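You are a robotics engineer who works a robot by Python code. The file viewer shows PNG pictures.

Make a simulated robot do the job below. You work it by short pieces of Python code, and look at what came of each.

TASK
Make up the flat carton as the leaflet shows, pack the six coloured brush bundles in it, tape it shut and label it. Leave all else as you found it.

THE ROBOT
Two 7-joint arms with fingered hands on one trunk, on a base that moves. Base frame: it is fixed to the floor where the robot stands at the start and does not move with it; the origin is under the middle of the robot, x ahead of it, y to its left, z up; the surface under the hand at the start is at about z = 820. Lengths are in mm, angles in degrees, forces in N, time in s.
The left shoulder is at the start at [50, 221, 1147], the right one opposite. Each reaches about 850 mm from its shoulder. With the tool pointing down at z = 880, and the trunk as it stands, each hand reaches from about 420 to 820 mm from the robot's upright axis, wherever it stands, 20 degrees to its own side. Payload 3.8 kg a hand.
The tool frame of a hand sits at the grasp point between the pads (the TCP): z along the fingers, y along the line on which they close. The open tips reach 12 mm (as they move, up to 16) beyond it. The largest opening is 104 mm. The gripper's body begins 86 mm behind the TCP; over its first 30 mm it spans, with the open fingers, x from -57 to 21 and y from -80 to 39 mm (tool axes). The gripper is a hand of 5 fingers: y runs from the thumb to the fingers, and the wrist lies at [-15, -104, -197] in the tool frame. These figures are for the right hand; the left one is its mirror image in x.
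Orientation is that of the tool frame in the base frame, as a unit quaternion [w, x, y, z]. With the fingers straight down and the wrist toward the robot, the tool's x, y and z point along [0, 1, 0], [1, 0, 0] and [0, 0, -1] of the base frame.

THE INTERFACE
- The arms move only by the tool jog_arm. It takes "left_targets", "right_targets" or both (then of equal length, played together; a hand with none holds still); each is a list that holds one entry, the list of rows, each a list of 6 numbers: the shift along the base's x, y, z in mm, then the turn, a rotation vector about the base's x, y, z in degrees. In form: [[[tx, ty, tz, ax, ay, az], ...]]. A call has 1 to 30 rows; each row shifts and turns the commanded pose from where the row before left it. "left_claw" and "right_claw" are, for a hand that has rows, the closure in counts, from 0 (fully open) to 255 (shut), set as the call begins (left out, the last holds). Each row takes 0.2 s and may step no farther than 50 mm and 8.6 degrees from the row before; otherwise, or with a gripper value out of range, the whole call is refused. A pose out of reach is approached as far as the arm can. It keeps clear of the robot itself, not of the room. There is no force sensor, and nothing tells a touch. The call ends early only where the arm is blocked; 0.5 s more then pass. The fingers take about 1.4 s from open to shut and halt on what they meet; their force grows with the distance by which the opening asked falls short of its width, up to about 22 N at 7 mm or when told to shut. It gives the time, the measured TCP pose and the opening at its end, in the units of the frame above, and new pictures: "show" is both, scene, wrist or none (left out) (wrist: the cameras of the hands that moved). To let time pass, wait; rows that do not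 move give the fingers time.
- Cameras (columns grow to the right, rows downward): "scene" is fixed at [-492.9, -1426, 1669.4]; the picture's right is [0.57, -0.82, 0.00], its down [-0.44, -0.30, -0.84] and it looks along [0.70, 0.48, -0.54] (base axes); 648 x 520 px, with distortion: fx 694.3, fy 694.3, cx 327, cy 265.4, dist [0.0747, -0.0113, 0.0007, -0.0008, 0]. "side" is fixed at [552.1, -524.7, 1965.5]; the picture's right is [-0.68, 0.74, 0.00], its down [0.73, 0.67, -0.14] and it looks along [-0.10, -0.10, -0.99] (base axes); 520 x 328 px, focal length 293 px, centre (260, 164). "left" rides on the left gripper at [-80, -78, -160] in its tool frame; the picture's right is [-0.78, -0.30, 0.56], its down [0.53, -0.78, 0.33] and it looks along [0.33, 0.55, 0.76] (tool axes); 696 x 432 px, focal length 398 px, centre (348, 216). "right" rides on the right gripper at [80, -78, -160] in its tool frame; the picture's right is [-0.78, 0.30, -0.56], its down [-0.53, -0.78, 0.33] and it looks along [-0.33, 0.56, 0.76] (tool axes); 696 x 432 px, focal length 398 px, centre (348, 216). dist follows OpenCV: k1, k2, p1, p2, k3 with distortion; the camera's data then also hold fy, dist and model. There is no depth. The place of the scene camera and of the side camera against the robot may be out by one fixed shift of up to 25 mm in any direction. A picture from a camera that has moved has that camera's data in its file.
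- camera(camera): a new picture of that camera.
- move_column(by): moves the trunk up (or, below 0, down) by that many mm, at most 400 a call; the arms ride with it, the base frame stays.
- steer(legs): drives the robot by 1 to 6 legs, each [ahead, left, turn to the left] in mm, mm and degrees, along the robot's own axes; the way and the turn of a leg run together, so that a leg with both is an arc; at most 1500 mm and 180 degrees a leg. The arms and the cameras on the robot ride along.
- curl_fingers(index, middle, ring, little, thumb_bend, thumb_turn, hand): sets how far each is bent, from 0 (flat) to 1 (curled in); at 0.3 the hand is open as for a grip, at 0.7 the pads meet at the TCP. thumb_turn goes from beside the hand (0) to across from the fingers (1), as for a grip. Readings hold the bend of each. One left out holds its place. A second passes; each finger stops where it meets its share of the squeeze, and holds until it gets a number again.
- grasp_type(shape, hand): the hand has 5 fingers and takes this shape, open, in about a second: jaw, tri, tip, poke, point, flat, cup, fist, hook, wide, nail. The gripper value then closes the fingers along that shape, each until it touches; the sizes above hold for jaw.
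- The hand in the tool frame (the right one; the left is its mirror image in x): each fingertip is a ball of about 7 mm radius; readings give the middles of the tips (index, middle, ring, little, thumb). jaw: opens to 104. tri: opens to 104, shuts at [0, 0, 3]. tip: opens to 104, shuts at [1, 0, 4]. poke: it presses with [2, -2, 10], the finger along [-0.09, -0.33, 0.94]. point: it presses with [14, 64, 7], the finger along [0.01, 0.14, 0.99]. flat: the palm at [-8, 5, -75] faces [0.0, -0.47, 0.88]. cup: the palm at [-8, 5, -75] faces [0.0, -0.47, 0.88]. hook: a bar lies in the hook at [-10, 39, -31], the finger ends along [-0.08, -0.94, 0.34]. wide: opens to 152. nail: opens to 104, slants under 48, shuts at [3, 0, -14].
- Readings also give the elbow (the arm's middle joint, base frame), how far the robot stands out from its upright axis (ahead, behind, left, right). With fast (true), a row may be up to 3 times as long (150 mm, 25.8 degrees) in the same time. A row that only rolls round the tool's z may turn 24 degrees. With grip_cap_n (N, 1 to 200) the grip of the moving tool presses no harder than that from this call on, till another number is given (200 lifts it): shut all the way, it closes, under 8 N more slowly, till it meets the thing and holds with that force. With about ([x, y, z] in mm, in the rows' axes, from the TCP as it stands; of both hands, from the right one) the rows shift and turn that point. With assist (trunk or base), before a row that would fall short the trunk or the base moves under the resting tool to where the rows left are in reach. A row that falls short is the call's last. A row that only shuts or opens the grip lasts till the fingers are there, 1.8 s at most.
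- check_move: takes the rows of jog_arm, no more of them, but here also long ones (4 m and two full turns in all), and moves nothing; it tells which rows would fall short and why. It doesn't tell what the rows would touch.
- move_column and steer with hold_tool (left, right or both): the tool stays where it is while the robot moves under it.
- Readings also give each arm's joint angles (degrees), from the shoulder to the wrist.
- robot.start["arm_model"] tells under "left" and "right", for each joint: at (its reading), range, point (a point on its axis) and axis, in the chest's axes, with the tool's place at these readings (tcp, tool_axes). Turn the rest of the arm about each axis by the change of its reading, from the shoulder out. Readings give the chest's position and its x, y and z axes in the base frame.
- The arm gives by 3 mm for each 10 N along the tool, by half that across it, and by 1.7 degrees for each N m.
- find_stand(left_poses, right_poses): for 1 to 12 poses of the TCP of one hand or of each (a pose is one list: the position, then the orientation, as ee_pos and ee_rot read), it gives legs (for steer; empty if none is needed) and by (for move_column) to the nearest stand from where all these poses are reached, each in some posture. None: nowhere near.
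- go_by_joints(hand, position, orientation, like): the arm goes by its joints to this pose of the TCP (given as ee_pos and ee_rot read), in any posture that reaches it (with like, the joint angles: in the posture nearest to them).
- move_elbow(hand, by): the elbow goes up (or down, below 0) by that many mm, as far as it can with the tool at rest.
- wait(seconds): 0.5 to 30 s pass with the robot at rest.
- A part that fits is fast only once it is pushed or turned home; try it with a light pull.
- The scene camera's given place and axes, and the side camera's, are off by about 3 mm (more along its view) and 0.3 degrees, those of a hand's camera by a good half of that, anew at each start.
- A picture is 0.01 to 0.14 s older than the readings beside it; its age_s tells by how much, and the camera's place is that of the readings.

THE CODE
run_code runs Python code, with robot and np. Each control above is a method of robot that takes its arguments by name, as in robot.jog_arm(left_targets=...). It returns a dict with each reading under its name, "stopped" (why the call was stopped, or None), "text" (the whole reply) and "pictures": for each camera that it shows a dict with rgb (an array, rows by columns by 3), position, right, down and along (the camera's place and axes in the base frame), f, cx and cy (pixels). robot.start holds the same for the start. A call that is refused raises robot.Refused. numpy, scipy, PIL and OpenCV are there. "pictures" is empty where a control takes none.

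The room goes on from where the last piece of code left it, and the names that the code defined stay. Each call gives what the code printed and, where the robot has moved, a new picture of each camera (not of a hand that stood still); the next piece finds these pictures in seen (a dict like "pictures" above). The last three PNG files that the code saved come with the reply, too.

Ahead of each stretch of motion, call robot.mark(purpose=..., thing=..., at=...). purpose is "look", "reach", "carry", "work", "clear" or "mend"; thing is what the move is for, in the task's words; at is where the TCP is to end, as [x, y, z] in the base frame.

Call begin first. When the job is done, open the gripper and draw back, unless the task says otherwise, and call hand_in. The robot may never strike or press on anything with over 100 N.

Request:
begin()

```text
The code runs in /workdir/runs/start0.
time_s: 0.0
left_ee_pos: [492.4, -65.9, 1042.9]
left_ee_rot: [0.0, 0.707, 0.707, 0.0]
left_gripper_width: 103.9
left_shape: jaw
left_bend: [0.3, 0.3, 0.3, 0.3, 0.3, 0.97]
left_fingertips: [[-5.8, 58.1, 3.6], [10.6, 58.3, 4.1], [27.9, 60.8, 0.0], [42.6, 56.9, -18.5], [-0.6, -58.6, 2.0]]
left_joint angles: [75.2, 2.7, -52.7, 100.4, 27.9, -115.1, 60.7]
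left_elbow: [329.2, 210.9, 1049.2]
right_ee_pos: [407.1, -435.8, 952.6]
right_ee_rot: [0.001, 0.707, 0.707, 0.0]
right_gripper_width: 103.8
right_shape: jaw
right_bend: [0.3, 0.3, 0.3, 0.3, 0.3, 0.97]
right_fingertips: [[6.4, 57.4, 3.0], [-10.4, 58.6, 3.6], [-27.8, 59.5, 0.5], [-42.3, 57.2, -18.9], [0.0, -59.3, 2.2]]
right_joint angles: [26.4, 129.5, -40.4, 124.9, 103.4, -21.0, 16.8]
right_elbow: [18.9, -458.6, 1317.2]
trunk travel left (down, up): [-225.0, 231.0]
robot x, y, heading: [-2.1, -0.3, 0.1]
stands out: [569.0, 316.0, 301.0, 526.0]
chest position: [11.2, -0.1, 1152.3]
chest axes: [[0.99, 0.0, -0.141], [0.0, 1.0, 0.0001], [0.141, -0.0001, 0.99]]
at 0 s; pictures: scene, right, left, side
```

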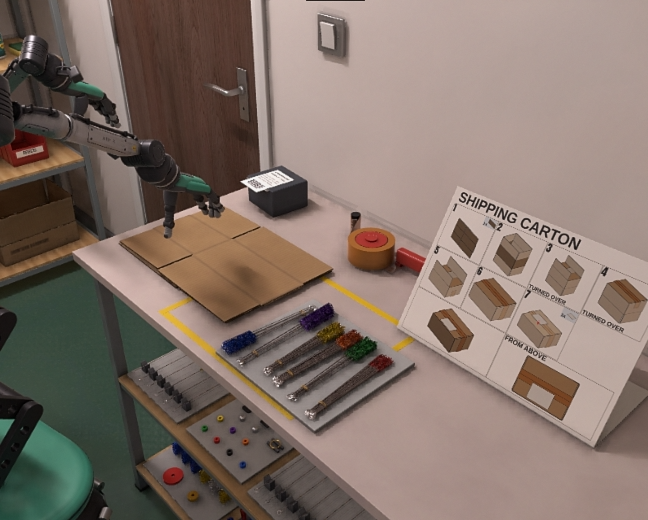

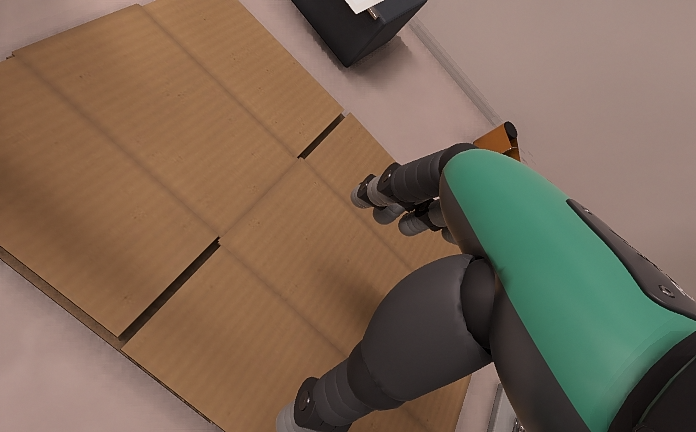

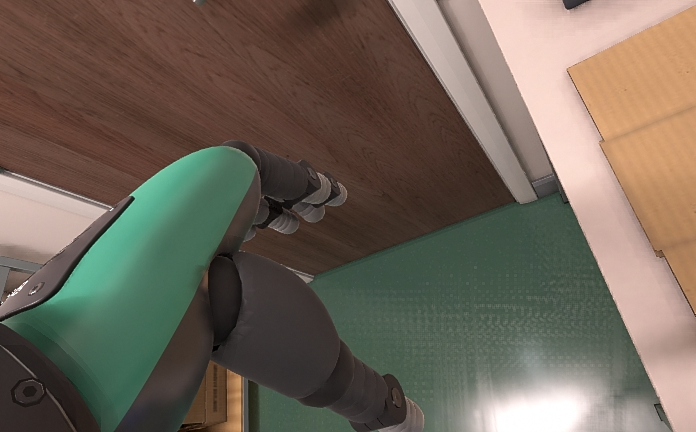

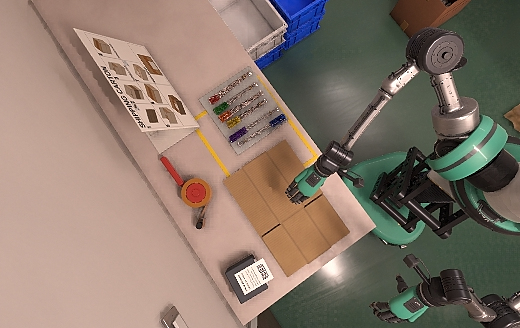

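```python
from PIL import Image
import cv2, os
print(robot.start.keys())
P=robot.start['pictures']
for k,v in P.items():
    print(k,{a:b for a,b in v.items() if a!='rgb'})
def crop(img,box,s,name):
    im=Image.fromarray(img).crop(box); im=im.resize((int(im.width*s),int(im.height*s)),Image.BICUBIC); im.save(name); return im
crop(P['scene']['rgb'],(390,175,648,460),4,'leaf.png')
crop(P['scene']['rgb'],(60,150,440,440),3,'table.png')
crop(P['side']['rgb'],(60,10,400,328),3.5,'side.png')
print(robot.start['arm_model'])
print(os.listdir('.'))
```

```text
dict_keys(['stopped', 'text', 'time_s', 'left_ee_pos', 'left_ee_rot', 'left_gripper_width', 'left_shape', 'left_bend', 'left_fingertips', 'left_joint angles', 'left_elbow', 'right_ee_pos', 'right_ee_rot', 'right_gripper_width', 'right_shape', 'right_bend', 'right_fingertips', 'right_joint angles', 'right_elbow', 'trunk travel left (down, up)', 'robot x, y, heading', 'stands out', 'chest position', 'chest axes', 'pictures', 'arm_model'])
scene {'position': array([ -492.9, -1426. ,  1669.4]), 'right': array([ 0.5667, -0.8239,  0.    ]), 'down': array([-0.4411, -0.3034, -0.8446]), 'along': array([ 0.6959,  0.4786, -0.5353]), 'f': 694.3, 'cx': 327.0, 'cy': 265.4, 'fy': 694.3, 'dist': array([ 0.0747, -0.0113,  0.0007, -0.0008,  0.    ]), 'model': 'radial', 'age_s': 0.095}
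right {'position': array([ 329.3, -355.4, 1111.9]), 'right': array([ 0.2953, -0.7773,  0.5555]), 'down': array([-0.7774, -0.5335, -0.3334]), 'along': array([ 0.5555, -0.3335, -0.7618]), 'f': 398.4, 'cx': 348.0, 'cy': 216.0, 'age_s': 0.101}
left {'position': array([ 415. , -146.1, 1201.9]), 'right': array([-0.2953, -0.7766, -0.5564]), 'down': array([-0.7777,  0.5337, -0.3322]), 'along': array([ 0.555 ,  0.3345, -0.7616]), 'f': 398.4, 'cx': 348.0, 'cy': 216.0, 'age_s': 0.093}
side {'position': array([ 552.1, -524.7, 1965.5]), 'right': array([-0.6762,  0.7367,  0.    ]), 'down': array([ 0.7292,  0.6693, -0.1424]), 'along': array([-0.1049, -0.0963, -0.9898]), 'f': 293.0, 'cx': 260.0, 'cy': 164.0, 'age_s': 0.084}
{'left': {'at': [75.23, 2.68, -52.67, 100.38, 27.9, -115.12, 60.69], 'range': [[-66.0, 170.0], [-23.0, 147.0], [-147.0, 147.0], [2.0, 144.0], [-164.0, 164.0], [-115.0, 115.0], [-172.0, 172.0]], 'point': [[39.7, 152.2, 0.2], [39.7, 221.2, 0.2], [124.4, 225.3, -22.1], [327.4, 211.4, -57.0], [357.9, 125.6, 3.0], [360.9, -50.5, 139.9], [399.8, -50.4, 101.0]], 'axis': [[0.0, -1.0, 0.0001], [0.2547, 0.0001, 0.967], [-0.966, -0.0466, 0.2544], [-0.1751, -0.6059, -0.776], [-0.0132, 0.7896, -0.6135], [-0.6154, -0.49, -0.6174], [-0.708, -0.0007, 0.7062]], 'slides': [False, False, False, False, False, False, False], 'tcp': [492.0, -65.3, -40.8], 'tool_axes': [[-0.0009, 1.0, 0.0001], [0.9901, 0.0009, 0.1404], [0.1404, 0.0002, -0.9901]]}, 'right': {'at': [26.39, 129.46, -40.44, 124.86, 103.4, -21.0, 16.76], 'range': [[-66.0, 170.0], [-23.0, 147.0], [-147.0, 147.0], [2.0, 144.0], [-164.0, 164.0], [-115.0, 115.0], [-172.0, 172.0]], 'point': [[39.7, -151.9, 0.2], [39.7, -221.0, 0.3], [15.0, -288.6, 50.1], [-16.1, -458.6, 163.2], [87.2, -473.5, 131.6], [288.8, -450.5, 38.9], [327.7, -450.5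, 0.1]], 'axis': [[0.0, -1.0, 0.0001], [-0.8957, 0.0, -0.4447], [-0.2826, -0.772, 0.5693], [0.3196, 0.4838, 0.8147], [0.9036, 0.103, -0.4157], [0.2032, -0.9575, 0.2045], [0.7086, -0.0003, -0.7056]], 'slides': [False, False, False, False, False, False, False], 'tcp': [420.0, -435.6, -141.7], 'tool_axes': [[0.0003, 1.0, -0.0001], [0.99, -0.0003, 0.1412], [0.1412, -0.0002, -0.99]]}}
['table.png', 'now.json', '.link', 'leaf.png', '.new', '.mark', '.shown', 'printed.txt', 'pics', 'side.png']
at 0 s; pictures: leaf.png, table.png, side.png
```

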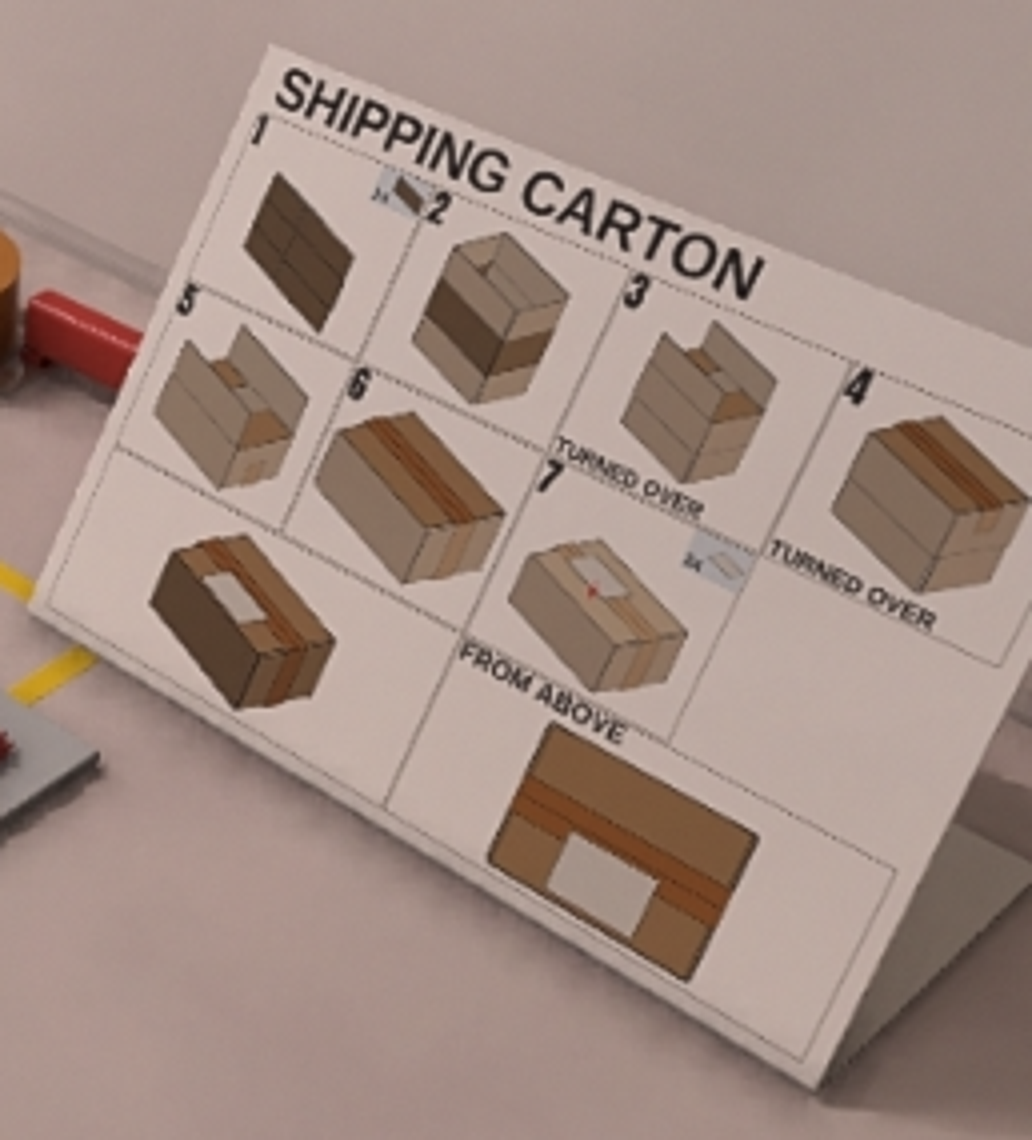

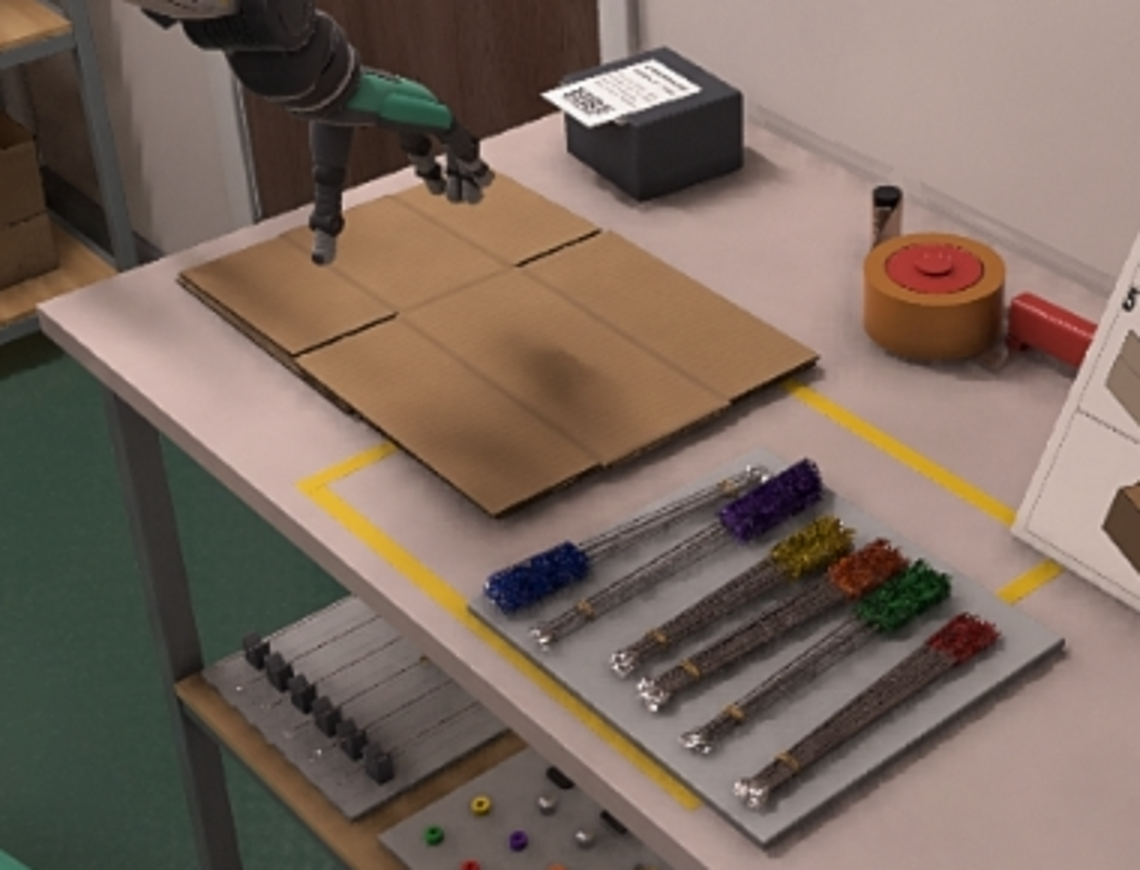

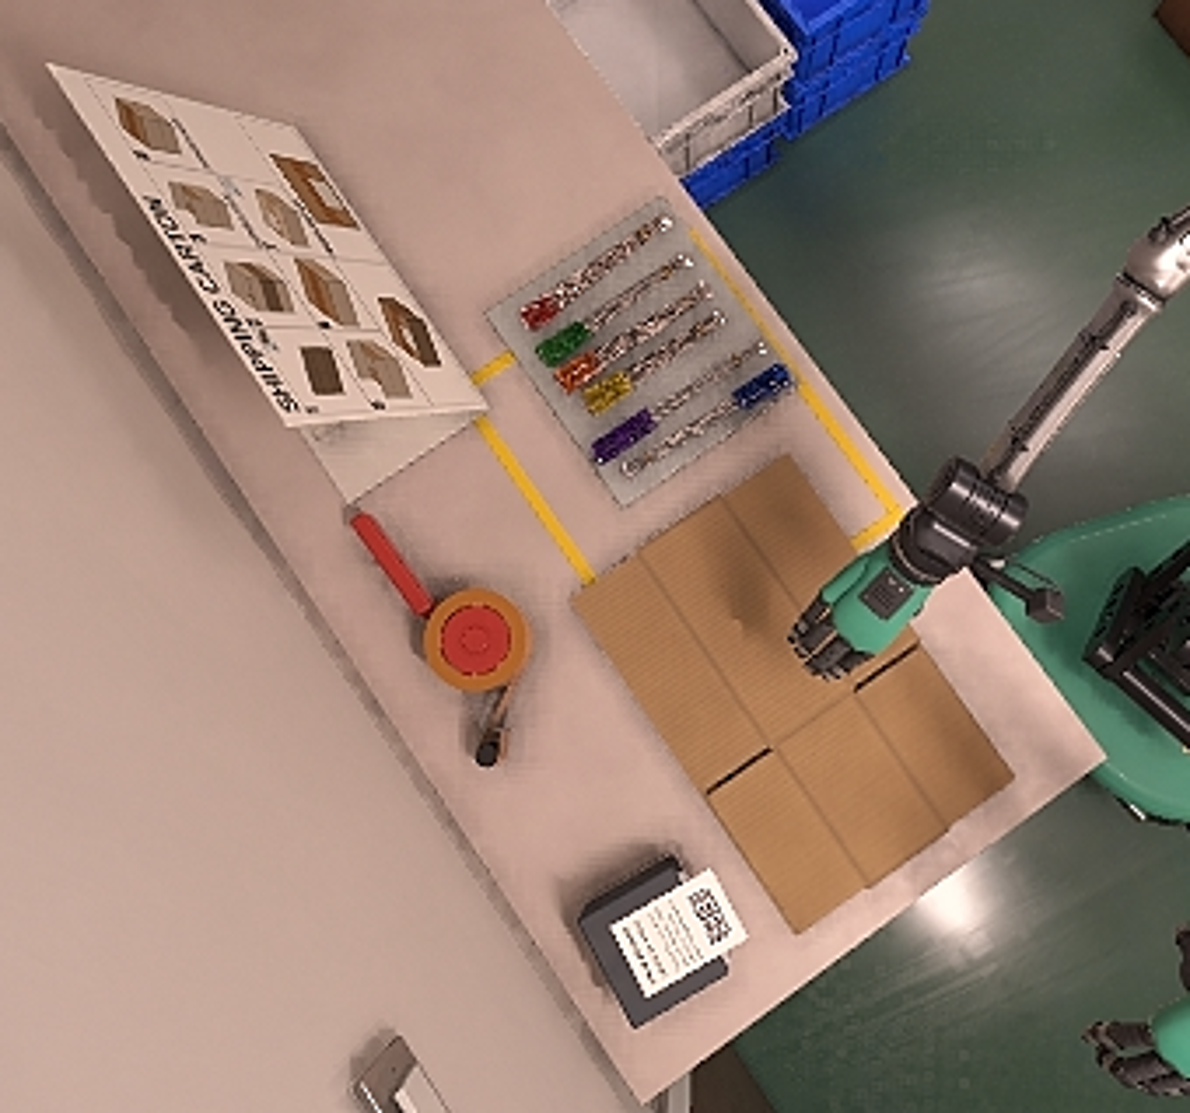

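```python
from scipy.spatial.transform import Rotation as Rot
np.set_printoptions(precision=1,suppress=True)
OFF={'scene':np.zeros(3),'side':np.zeros(3)}
def grab(name,n=1):
    ims=[]
    for i in range(n):
        r=robot.camera(camera=name); c=r['pictures'][name]; ims.append(c['rgb'].astype(float))
    c=dict(c); c['rgb']=np.clip(np.mean(ims,0)+.5,0,255).astype(np.uint8); c['name']=name
    return c
def cpos(c): return np.array(c['position'],float)+OFF.get(c.get('name'),0)
def proj(c,X):
    X=np.asarray(X,float); d=X-cpos(c)
    z=d@c['along']; x=(d@c['right'])/z; y=(d@c['down'])/z
    if 'dist' in c:
        k1,k2,p1,p2,k3=c['dist']; r2=x*x+y*y; f=1+k1*r2+k2*r2*r2+k3*r2**3
        x,y=x*f+2*p1*x*y+p2*(r2+2*x*x), y*f+p1*(r2+2*y*y)+2*p2*x*y
    return np.stack([c['cx']+c['f']*x,c['cy']+c.get('fy',c['f'])*y],-1)
def ray(c,u,v):
    x=(u-c['cx'])/c['f']; y=(v-c['cy'])/c.get('fy',c['f'])
    if 'dist' in c:
        x0,y0=x,y;k1,k2,p1,p2,k3=c['dist']
        for i in range(20):
            r2=x*x+y*y; f=1+k1*r2+k2*r2*r2+k3*r2**3
            x,y=(x0-2*p1*x*y-p2*(r2+2*x*x))/f,(y0-p1*(r2+2*y*y)-2*p2*x*y)/f
    d=np.array(c['along'])+x*np.array(c['right'])+y*np.array(c['down']); return d/np.linalg.norm(d)
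def onz(c,u,v,z):
    d=ray(c,u,v); p=cpos(c); return p+d*(z-p[2])/d[2]
def tri(*obs):
    A=np.zeros((3,3));b=np.zeros(3)
    for c,u,v in obs:
        d=ray(c,u,v);M=np.eye(3)-np.outer(d,d);A+=M;b+=M@cpos(c)
    X=np.linalg.solve(A,b)
    return X,[float(np.round(np.linalg.norm(np.cross(X-cpos(c),ray(c,u,v))),1)) for c,u,v in obs]
def ortho(c,z,xr=(200,1000),yr=(-1150,-100),s=1.0,name=None,grid=50):
    # up = +x, left = +y
    xs=np.arange(xr[1],xr[0],-1/s); ys=np.arange(yr[1],yr[0],-1/s)
    Y,X=np.meshgrid(ys,xs); uv=proj(c,np.stack([X,Y,np.full_like(X,z)],-1)).astype(np.float32)
    im=cv2.remap(c['rgb'],uv[...,0],uv[...,1],cv2.INTER_CUBIC)
    if grid:
        ov=im.copy()
        for x in range(int(np.ceil(xr[0]/grid)*grid),xr[1]+1,grid):
            r=int((xr[1]-x)*s); cv2.line(ov,(0,r),(im.shape[1],r),(0,255,255),1); cv2.putText(im,str(x),(2,r-2),0,.4,(255,255,0),1);cv2.putText(ov,str(x),(2,r-2),0,.4,(255,255,0),1)
        for y in range(int(np.ceil(yr[0]/grid)*grid),yr[1]+1,grid):
            q=int((yr[1]-y)*s); cv2.line(ov,(q,0),(q,im.shape[0]),(0,255,255),1); cv2.putText(im,str(y),(q+2,12),0,.4,(255,255,0),1);cv2.putText(ov,str(y),(q+2,12),0,.4,(255,255,0),1)
        im=cv2.addWeighted(im,.8,ov,.2,0)
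    if name: Image.fromarray(im).save(name)
    return im
def zoom(c,box,s,name,step=10,pts=None):
    x0,y0,x1,y1=box
    M=np.array([[s,0,-x0*s],[0,s,-y0*s]],float)
    im=cv2.warpAffine(c['rgb'],M,(int((x1-x0)*s),int((y1-y0)*s)),flags=cv2.INTER_CUBIC)
    if step:
        for u in range(int(np.ceil(x0/step)*step),x1,step):
            q=int((u-x0)*s); cv2.line(im,(q,0),(q,6),(255,255,0),1)
            if (u//step)%2==0: cv2.putText(im,str(u),(q-10,18),0,.4,(255,255,0),1)
        for v in range(int(np.ceil(y0/step)*step),y1,step):
            q=int((v-y0)*s); cv2.line(im,(0,q),(6,q),(255,255,0),1)
            if (v//step)%2==0: cv2.putText(im,str(v),(8,q+4),0,.4,(255,255,0),1)
    if pts is not None:
        for p in np.asarray(pts).reshape(-1,3):
            u,v=proj(c,p); cv2.circle(im,(int((u-x0)*s),int((v-y0)*s)),3,(0,255,255),1)
    if name: Image.fromarray(im).save(name)
    return im
S0=grab('scene',8); D0=grab('side',8); R0=grab('right',4); L0=grab('left',4)
src=np.float32([[457.5,186],[700,283],[595,447],[397,327]])
# leaflet
H=cv2.getPerspectiveTransform(np.float32([[457.3,186.3],[595,447.5],[397,327],[672,275]]),np.float32([[0,0],[1400,1000],[0,1000],[1400,0]]))
Image.fromarray(cv2.warpPerspective(S0['rgb'],H,(1400,1000),flags=cv2.INTER_LANCZOS4)).save('leaf.png')
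ortho(S0,820,s=1.2,name='o1.png'); ortho(D0,820,s=1.2,name='o2.png')
```

```text
at 0 s; pictures: leaf.png, o1.png, o2.png
```

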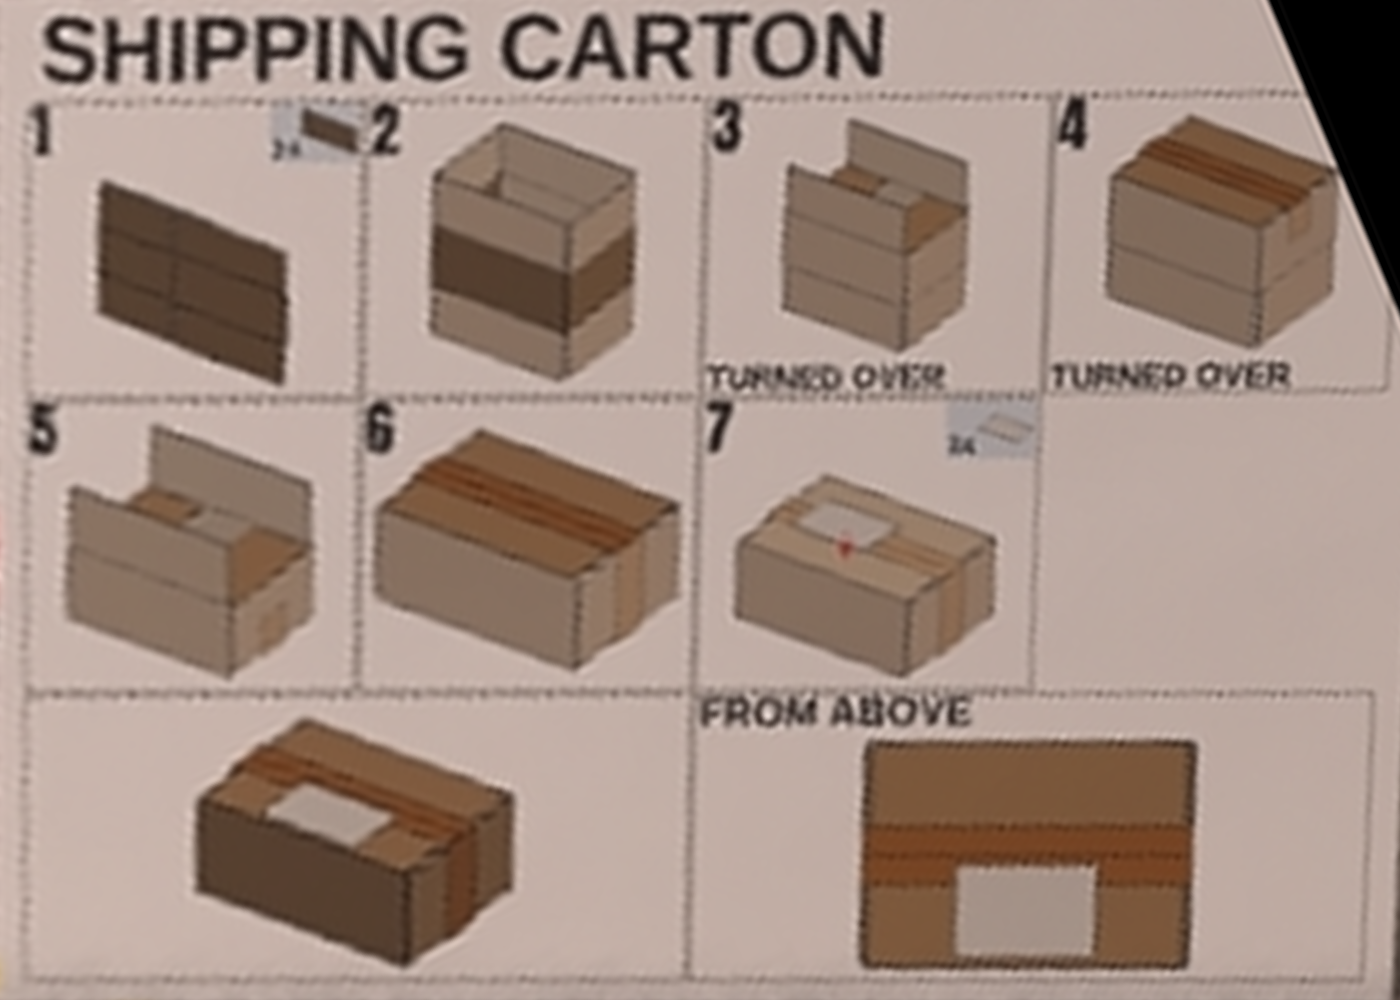

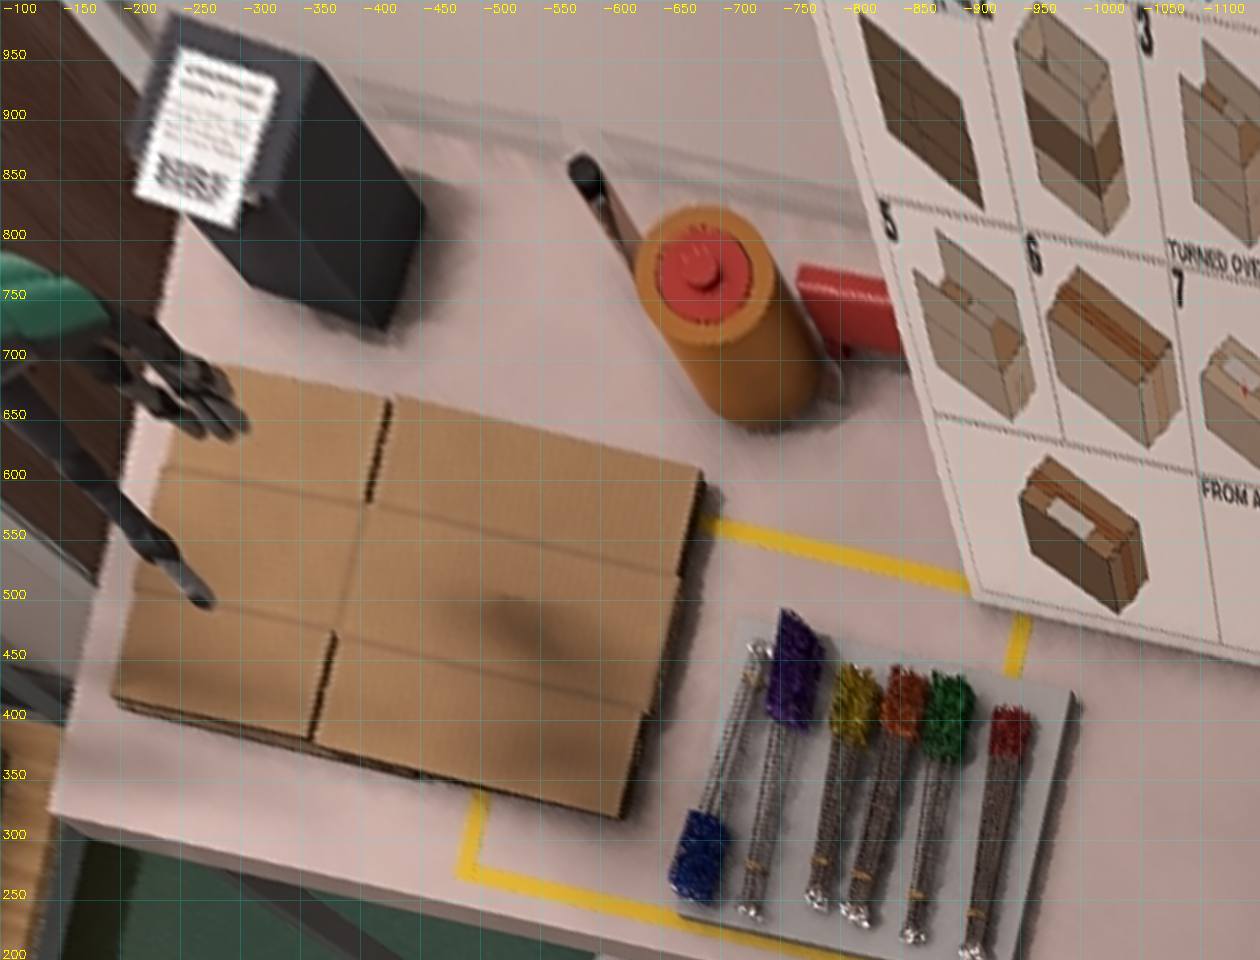

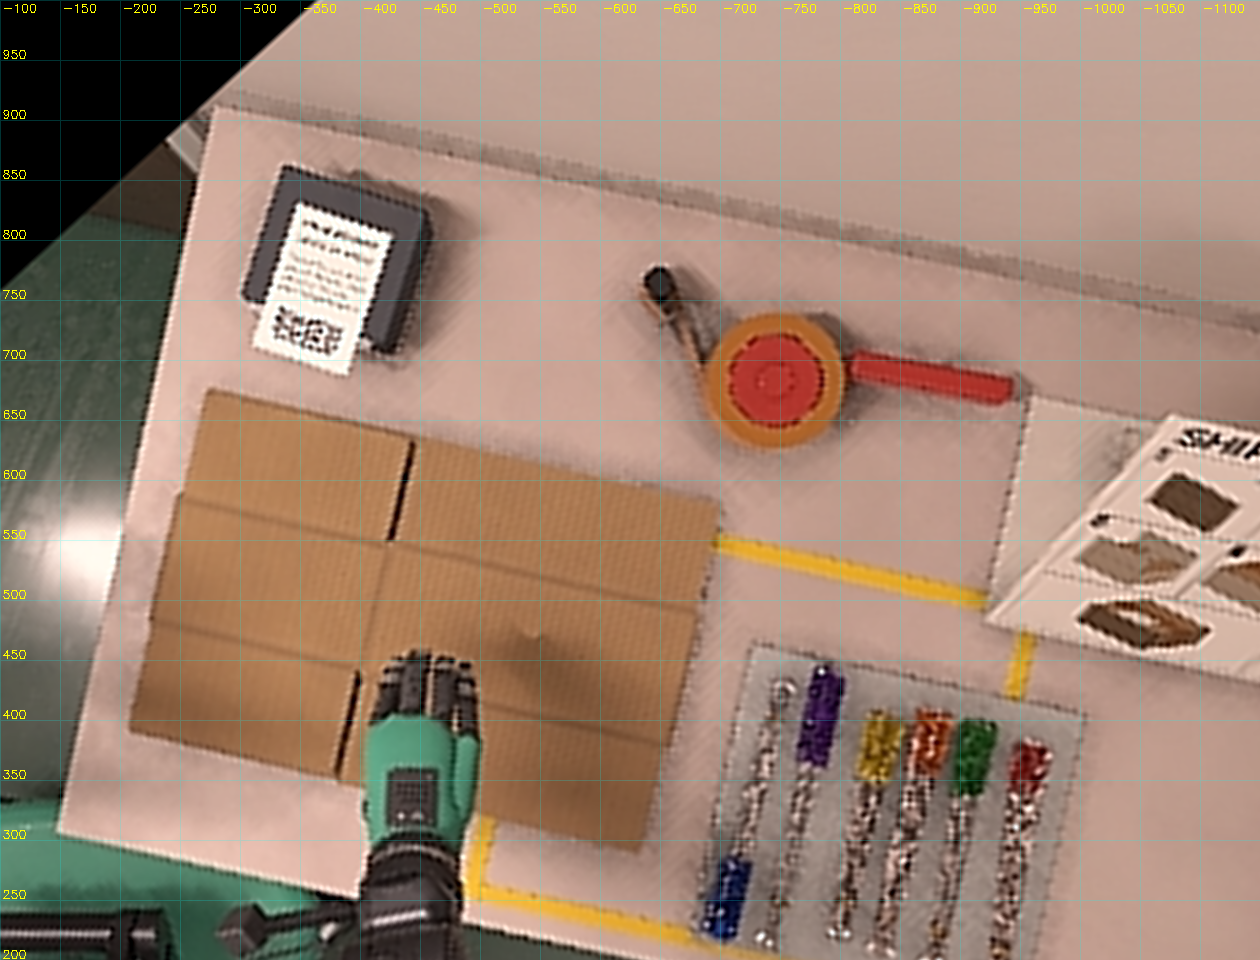

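```python
def Rq(q): return Rot.from_quat([q[1],q[2],q[3],q[0]])
st=robot.start
def tips(r,h): return np.array(r[h+'_ee_pos'])+Rq(r[h+'_ee_rot']).apply(np.array(r[h+'_fingertips']))
T=np.vstack([tips(st,'right'),tips(st,'left')])
print(T)
zoom(S0,(60,90,350,330),4.5,'a.png',pts=T)
zoom(D0,(210,130,440,328),5.5,'b.png',pts=T)
zoom(R0,(0,0,696,432),2,'c.png',step=20,pts=T[:5])
```

```text
[[ 464.5 -429.4  949.7]
 [ 465.7 -446.2  949.1]
 [ 466.6 -463.6  952.2]
 [ 464.3 -478.1  971.6]
 [ 347.8 -435.8  950.3]
 [ 550.5  -71.7 1039.3]
 [ 550.7  -55.3 1038.8]
 [ 553.2  -38.  1042.9]
 [ 549.3  -23.3 1061.4]
 [ 433.8  -66.5 1040.9]]
at 0 s; pictures: a.png, b.png, c.png
```

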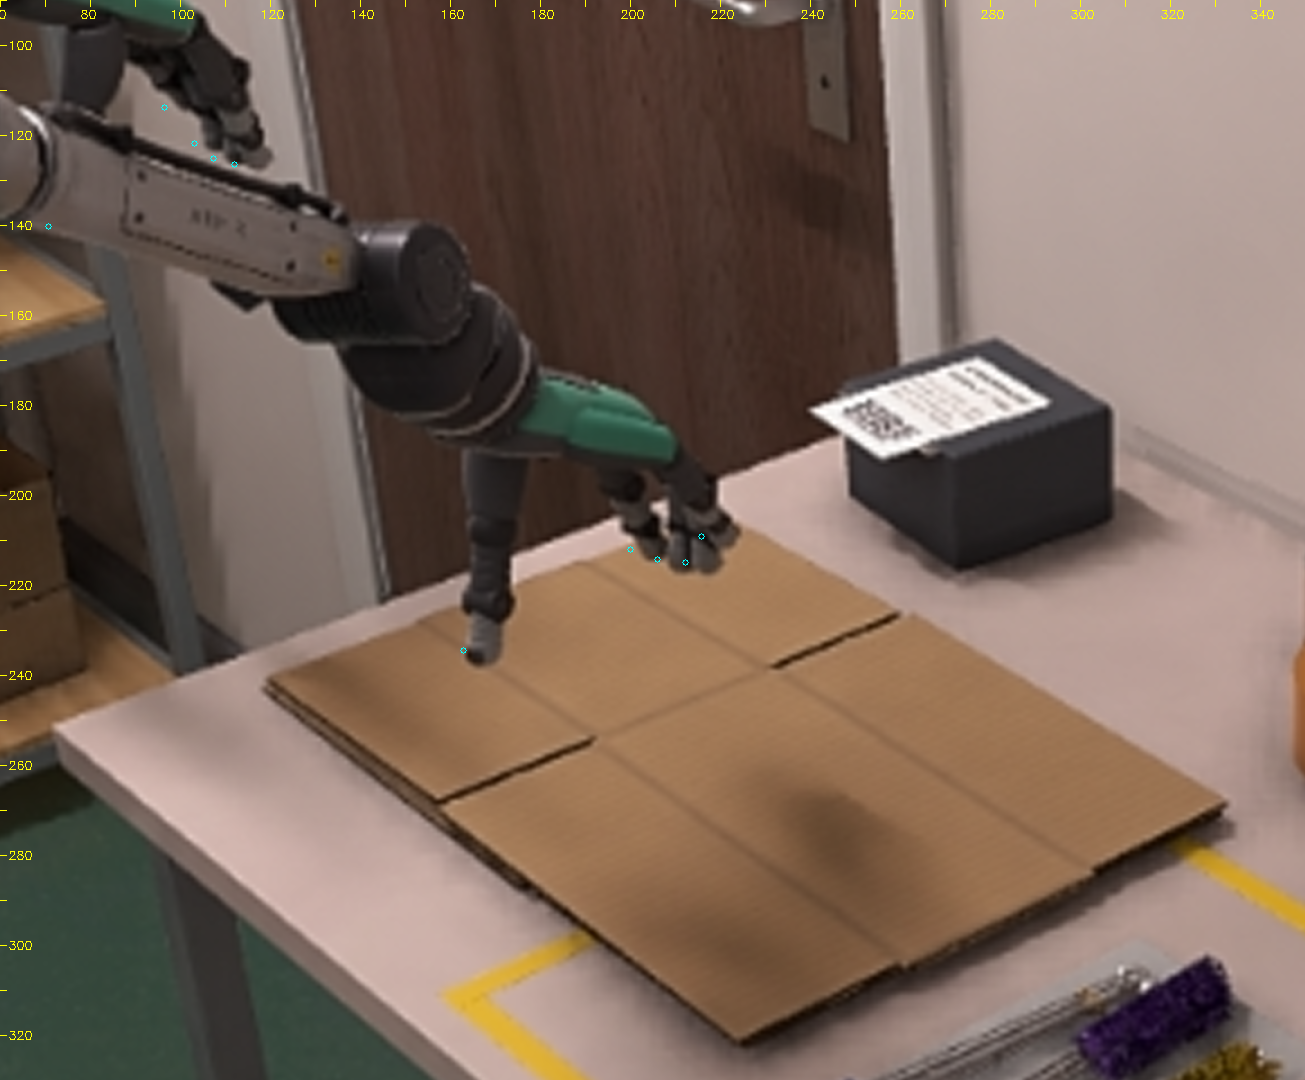

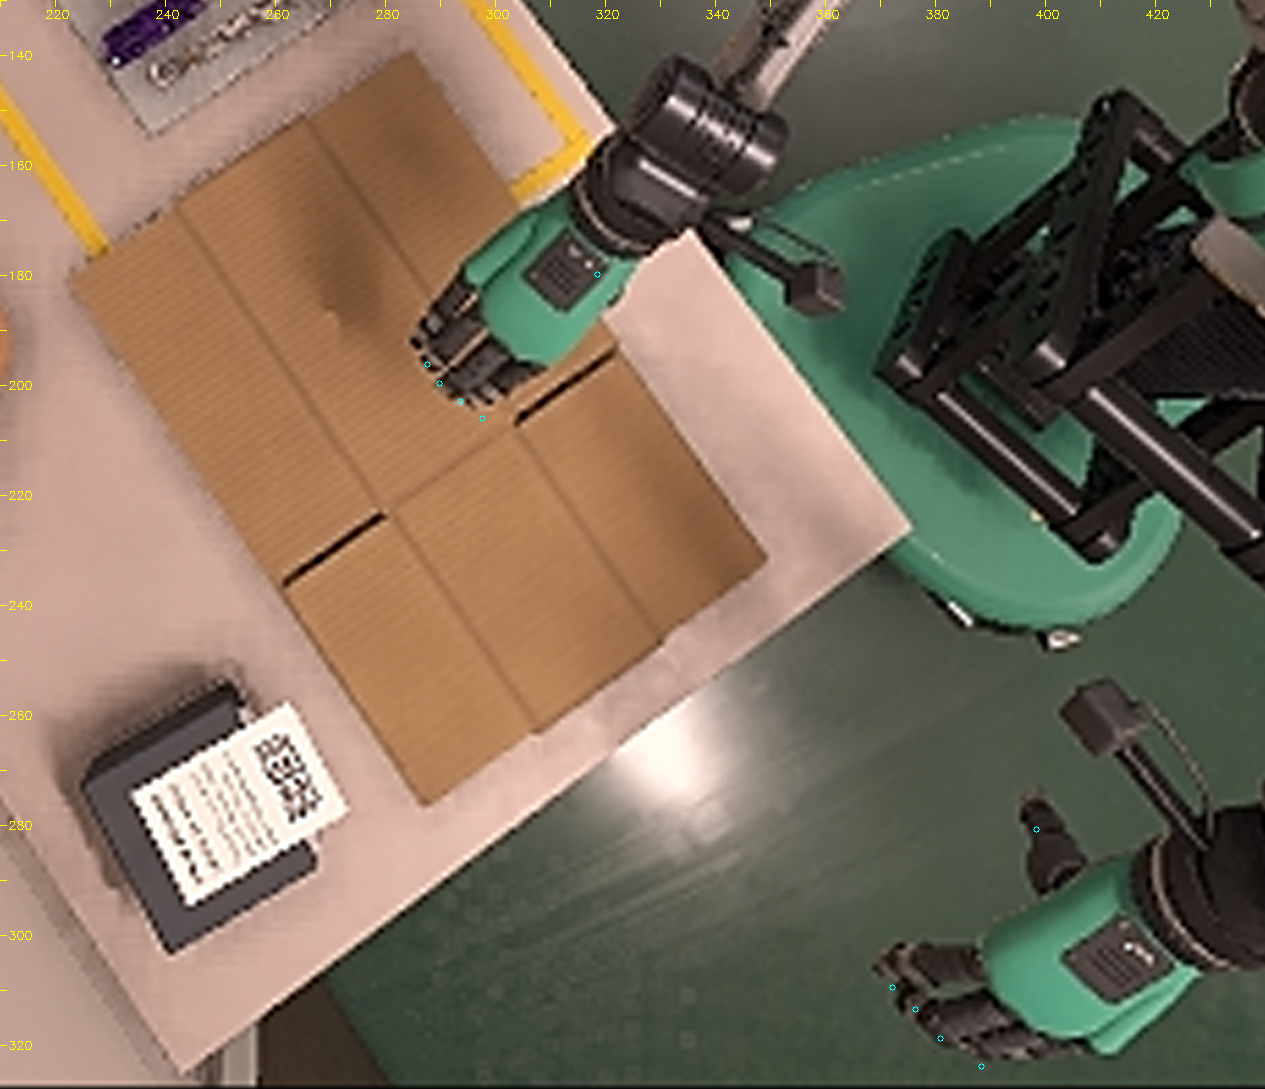

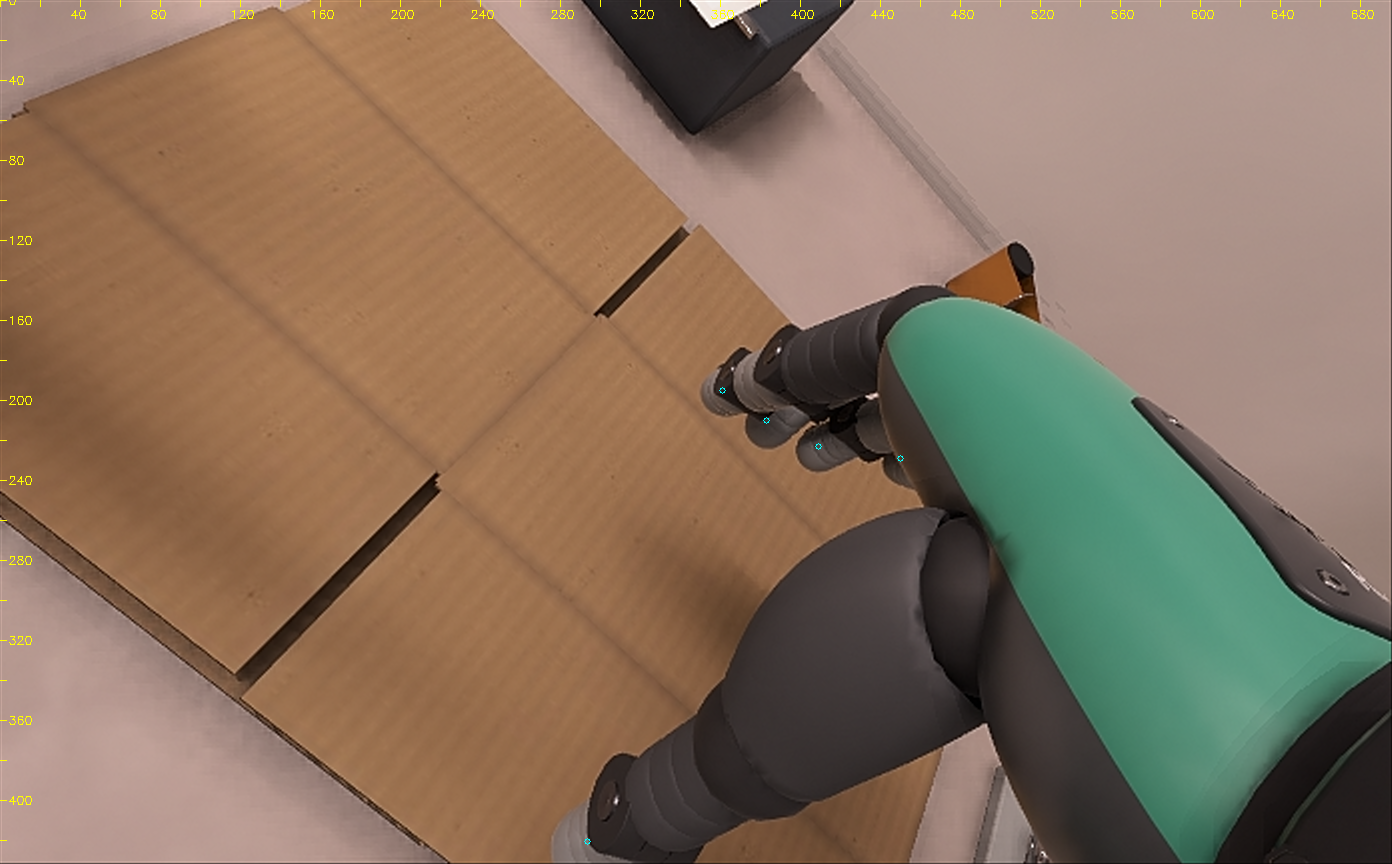

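```python
from scipy.optimize import least_squares
obs={
'nl':{'S':(118.9,241.3),'D':(349.5,231.3)},
'nso':{'S':(157.8,268.2),'D':(322,193.8),'R':(120,343)},
'nsi':{'S':(192,254.2),'D':(303.8,207.1),'R':(219,239.5)},
'fsi':{'S':(231.6,238.2),'D':(279.8,223.8),'R':(300,157)},
'fso':{'S':(260.7,226.4),'D':(261.6,236.2),'R':(347,111)},
'fr':{'S':(332.4,268.4),'D':(223.1,181.8)},
'nr':{'S':(224.7,321.1),'D':(285.3,139.5)},
'fl':{'D':(287.5,276.5),'L':(567,69)},
'tnl':{'S':(72.2,252),'D':(375.8,225.6)},
'lb':{'S':(272.9,216.7),'R':(347,67)},
'l1':{'S':(240,181.1),'D':(273.5,277.1)},
'l2':{'S':(256,192),'D':(262.5,257.6),'R':(354.5,13.5)},
'l3':{'S':(293.1,179.3),'D':(233.8,274.2)},
'l4':{'S':(277.1,169.3),'D':(244.9,294.5)},
'yel':{'S':(158,311),'D':(317.5,156)},
}
known=[('S',T[4],(167.3,234)),('S',T[5],(117.1,124.4)),('D',T[9],(397.8,276.4)),('D',T[5],(371.6,305.3)),('S',T[3],(221,208.2)),('S',T[2],(217,214)),('R',T[0],(361.5,197)),('R',T[1],(384,212.5)),('R',T[2],(410,224.5))]
C0={'S':S0,'D':D0,'R':R0,'L':L0}
OFF={}
def adj(c,t,r):
    c=dict(c); R=Rot.from_rotvec(np.radians(r)); c['position']=np.array(c['position'])+t
    for k in('right','down','along'): c[k]=R.apply(c[k])
    return c
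names=list(obs)
X0=np.array([tri(*[(C0[k],*v) for k,v in obs[n].items()])[0] for n in names])
def cams(p):
    return {'S':adj(S0,p[0:3]+p[3:6],p[6:9]),'D':adj(D0,p[0:3]+p[9:12],p[12:15]),'R':adj(R0,p[15:18],p[18:21]),'L':L0}
def res(p):
    C=cams(p); X=p[21:].reshape(-1,3); r=[]
    for n,x in zip(names,X):
        for k,v in obs[n].items(): r+=list((proj(C[k],x)-v)/(.5 if k in 'SD' else 1))
    for k,x,v in known: r+=list((proj(C[k],x)-v)/(.7 if k!='R' else 1.5))
    r+=list(p[0:3]/20)+list(p[3:6]/4)+list(p[6:9]/.3)+list(p[9:12]/4)+list(p[12:15]/.3)+list(p[15:18]/2)+list(p[18:21]/.2)
    return np.array(r)
so=least_squares(res,np.r_[np.zeros(21),X0.ravel()]); p=so.x
print(np.round(p[:21].reshape(-1,3),2).tolist(), np.sqrt(np.mean(so.fun**2)))
PT={n:x for n,x in zip(names,p[21:].reshape(-1,3))}
for n in PT: print(n,PT[n])
CAL={'scene':(p[0:3]+p[3:6],p[6:9]),'side':(p[0:3]+p[9:12],p[12:15])}
_grab=grab
def grab(name,n=1):
    c=_grab(name,n)
    return adj(c,*CAL[name]) if name in CAL else c
Sc=adj(S0,*CAL['scene']); Dc=adj(D0,*CAL['side'])
zoom(Sc,(330,195,440,290),11,'a.png'); zoom(Dc,(150,145,230,240),11,'b.png'); zoom(R0,(440,100,560,190),9,'c.png')
```

```text
[[5.65, 11.17, -4.07], [-0.89, 0.07, -0.81], [-0.15, -0.05, 0.33], [1.11, 0.38, 0.65], [0.03, -0.14, 0.14], [1.9, 0.0, -1.19], [0.03, 0.03, -0.03]] 0.42767340023187805
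nl [ 401.2 -199.6  826.6]
nso [ 363.8 -369.   832.7]
nsi [ 450.8 -388.   832.5]
fsi [ 558.3 -412.7  831.8]
fso [ 640.8 -433.4  834. ]
fr [ 590.  -681.2  828.8]
nr [ 304.4 -617.7  831.1]
fl [ 683.6 -261.   827.6]
tnl [ 316.  -137.5  817.7]
lb [ 711.5 -414.8  823. ]
l1 [ 710.  -312.3  894.4]
l2 [ 687.7 -383.7  892.9]
l3 [ 795.  -419.1  896. ]
l4 [ 819.4 -346.3  895.4]
yel [ 261.8 -476.5  822.3]
at 0 s; pictures: a.png, b.png, c.png
```

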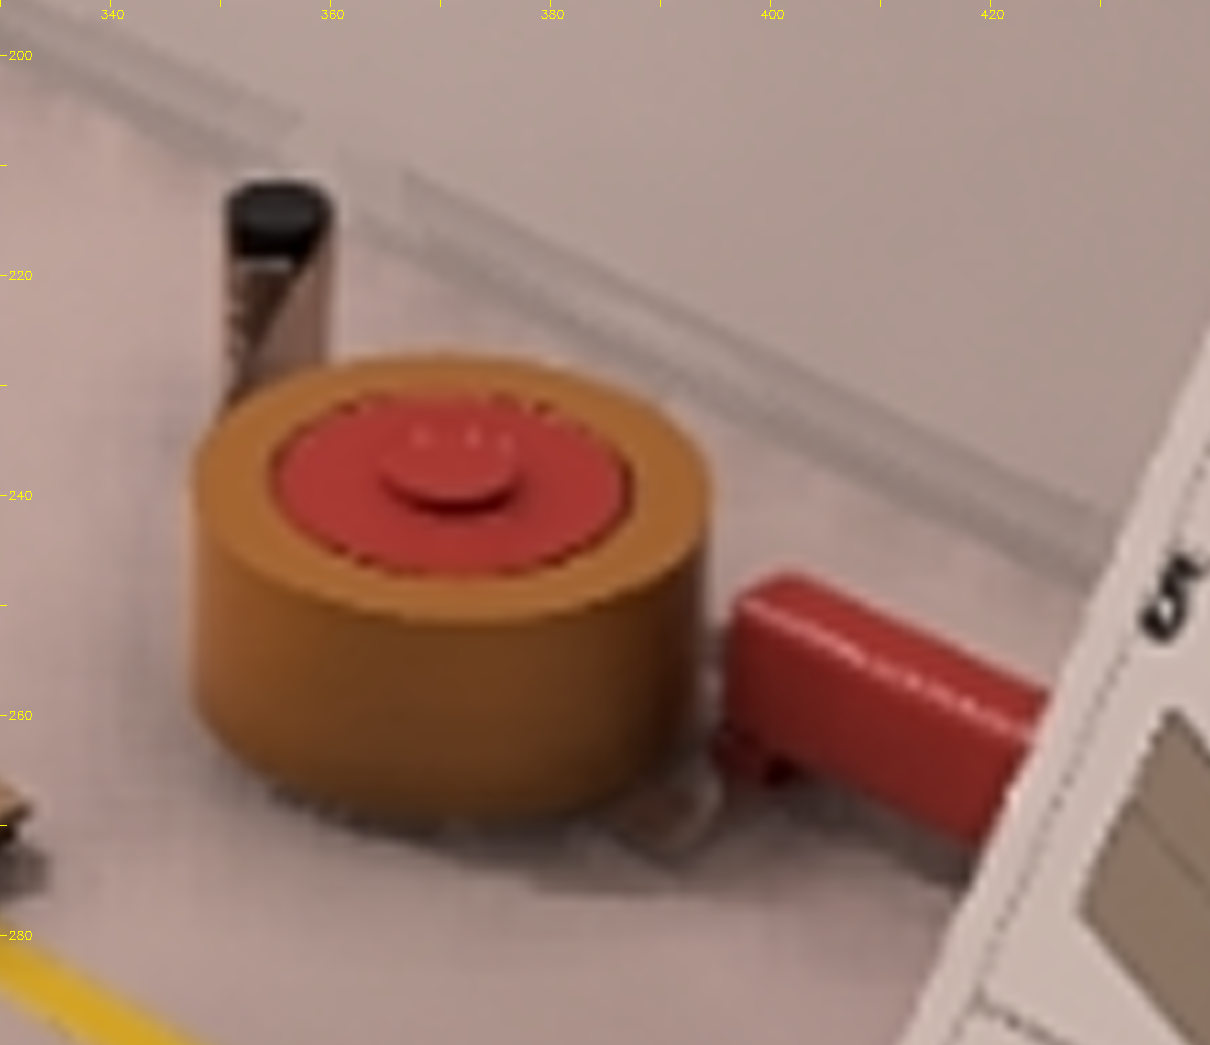

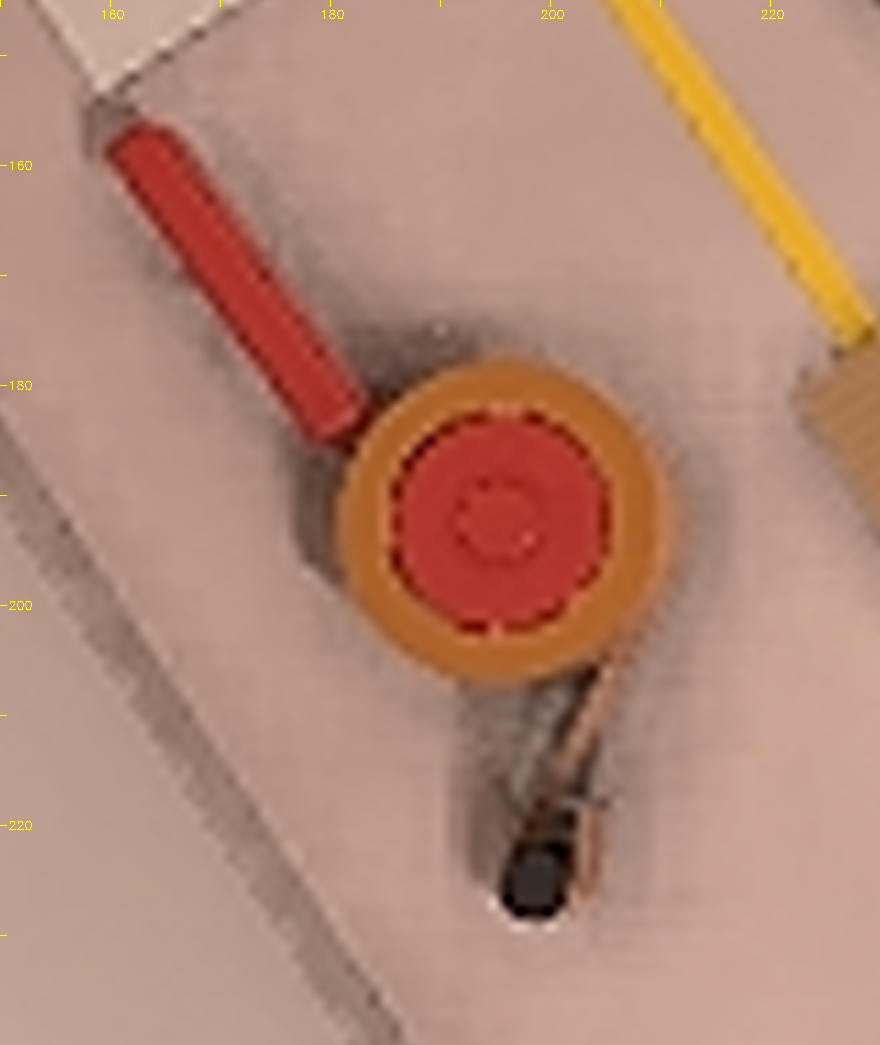

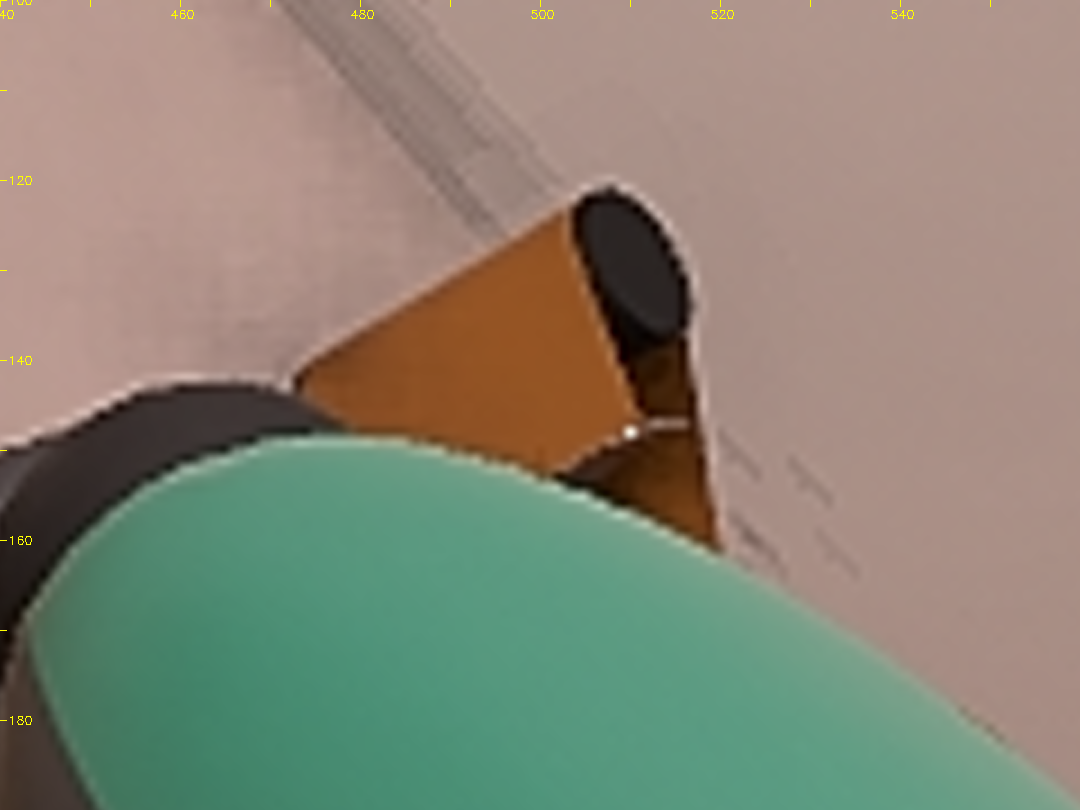

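```python
ortho(Dc,250,xr=(-600,900),yr=(-1600,400),s=.6,name='a.png',grid=100)
zoom(Sc,(0,220,380,520),3.4,'b.png',step=20)
zoom(Dc,(200,0,520,328),3.6,'c.png',step=20)
a=np.degrees(np.arctan2(*(PT['fr']-PT['nr'])[[1,0]])); print(a)
print(np.degrees(np.arctan2(*(PT['fl']-PT['nl'])[[1,0]])), np.degrees(np.arctan2(*(PT['nl']-PT['nr'])[[1,0]]))-90)
for uv in[(242.9,325),(375.8,225.6),(215,10),(335,172)]: print(onz(Dc,*uv,820))
```

```text
-12.546104855712983
-12.264625189486459 -13.031188876262036
[ 919.8 -267.2  820. ]
[ 315.7 -137.5  820. ]
[   84.2 -1213.4   820. ]
[ 264.8 -386.4  820. ]
at 0 s; pictures: a.png, b.png, c.png
```

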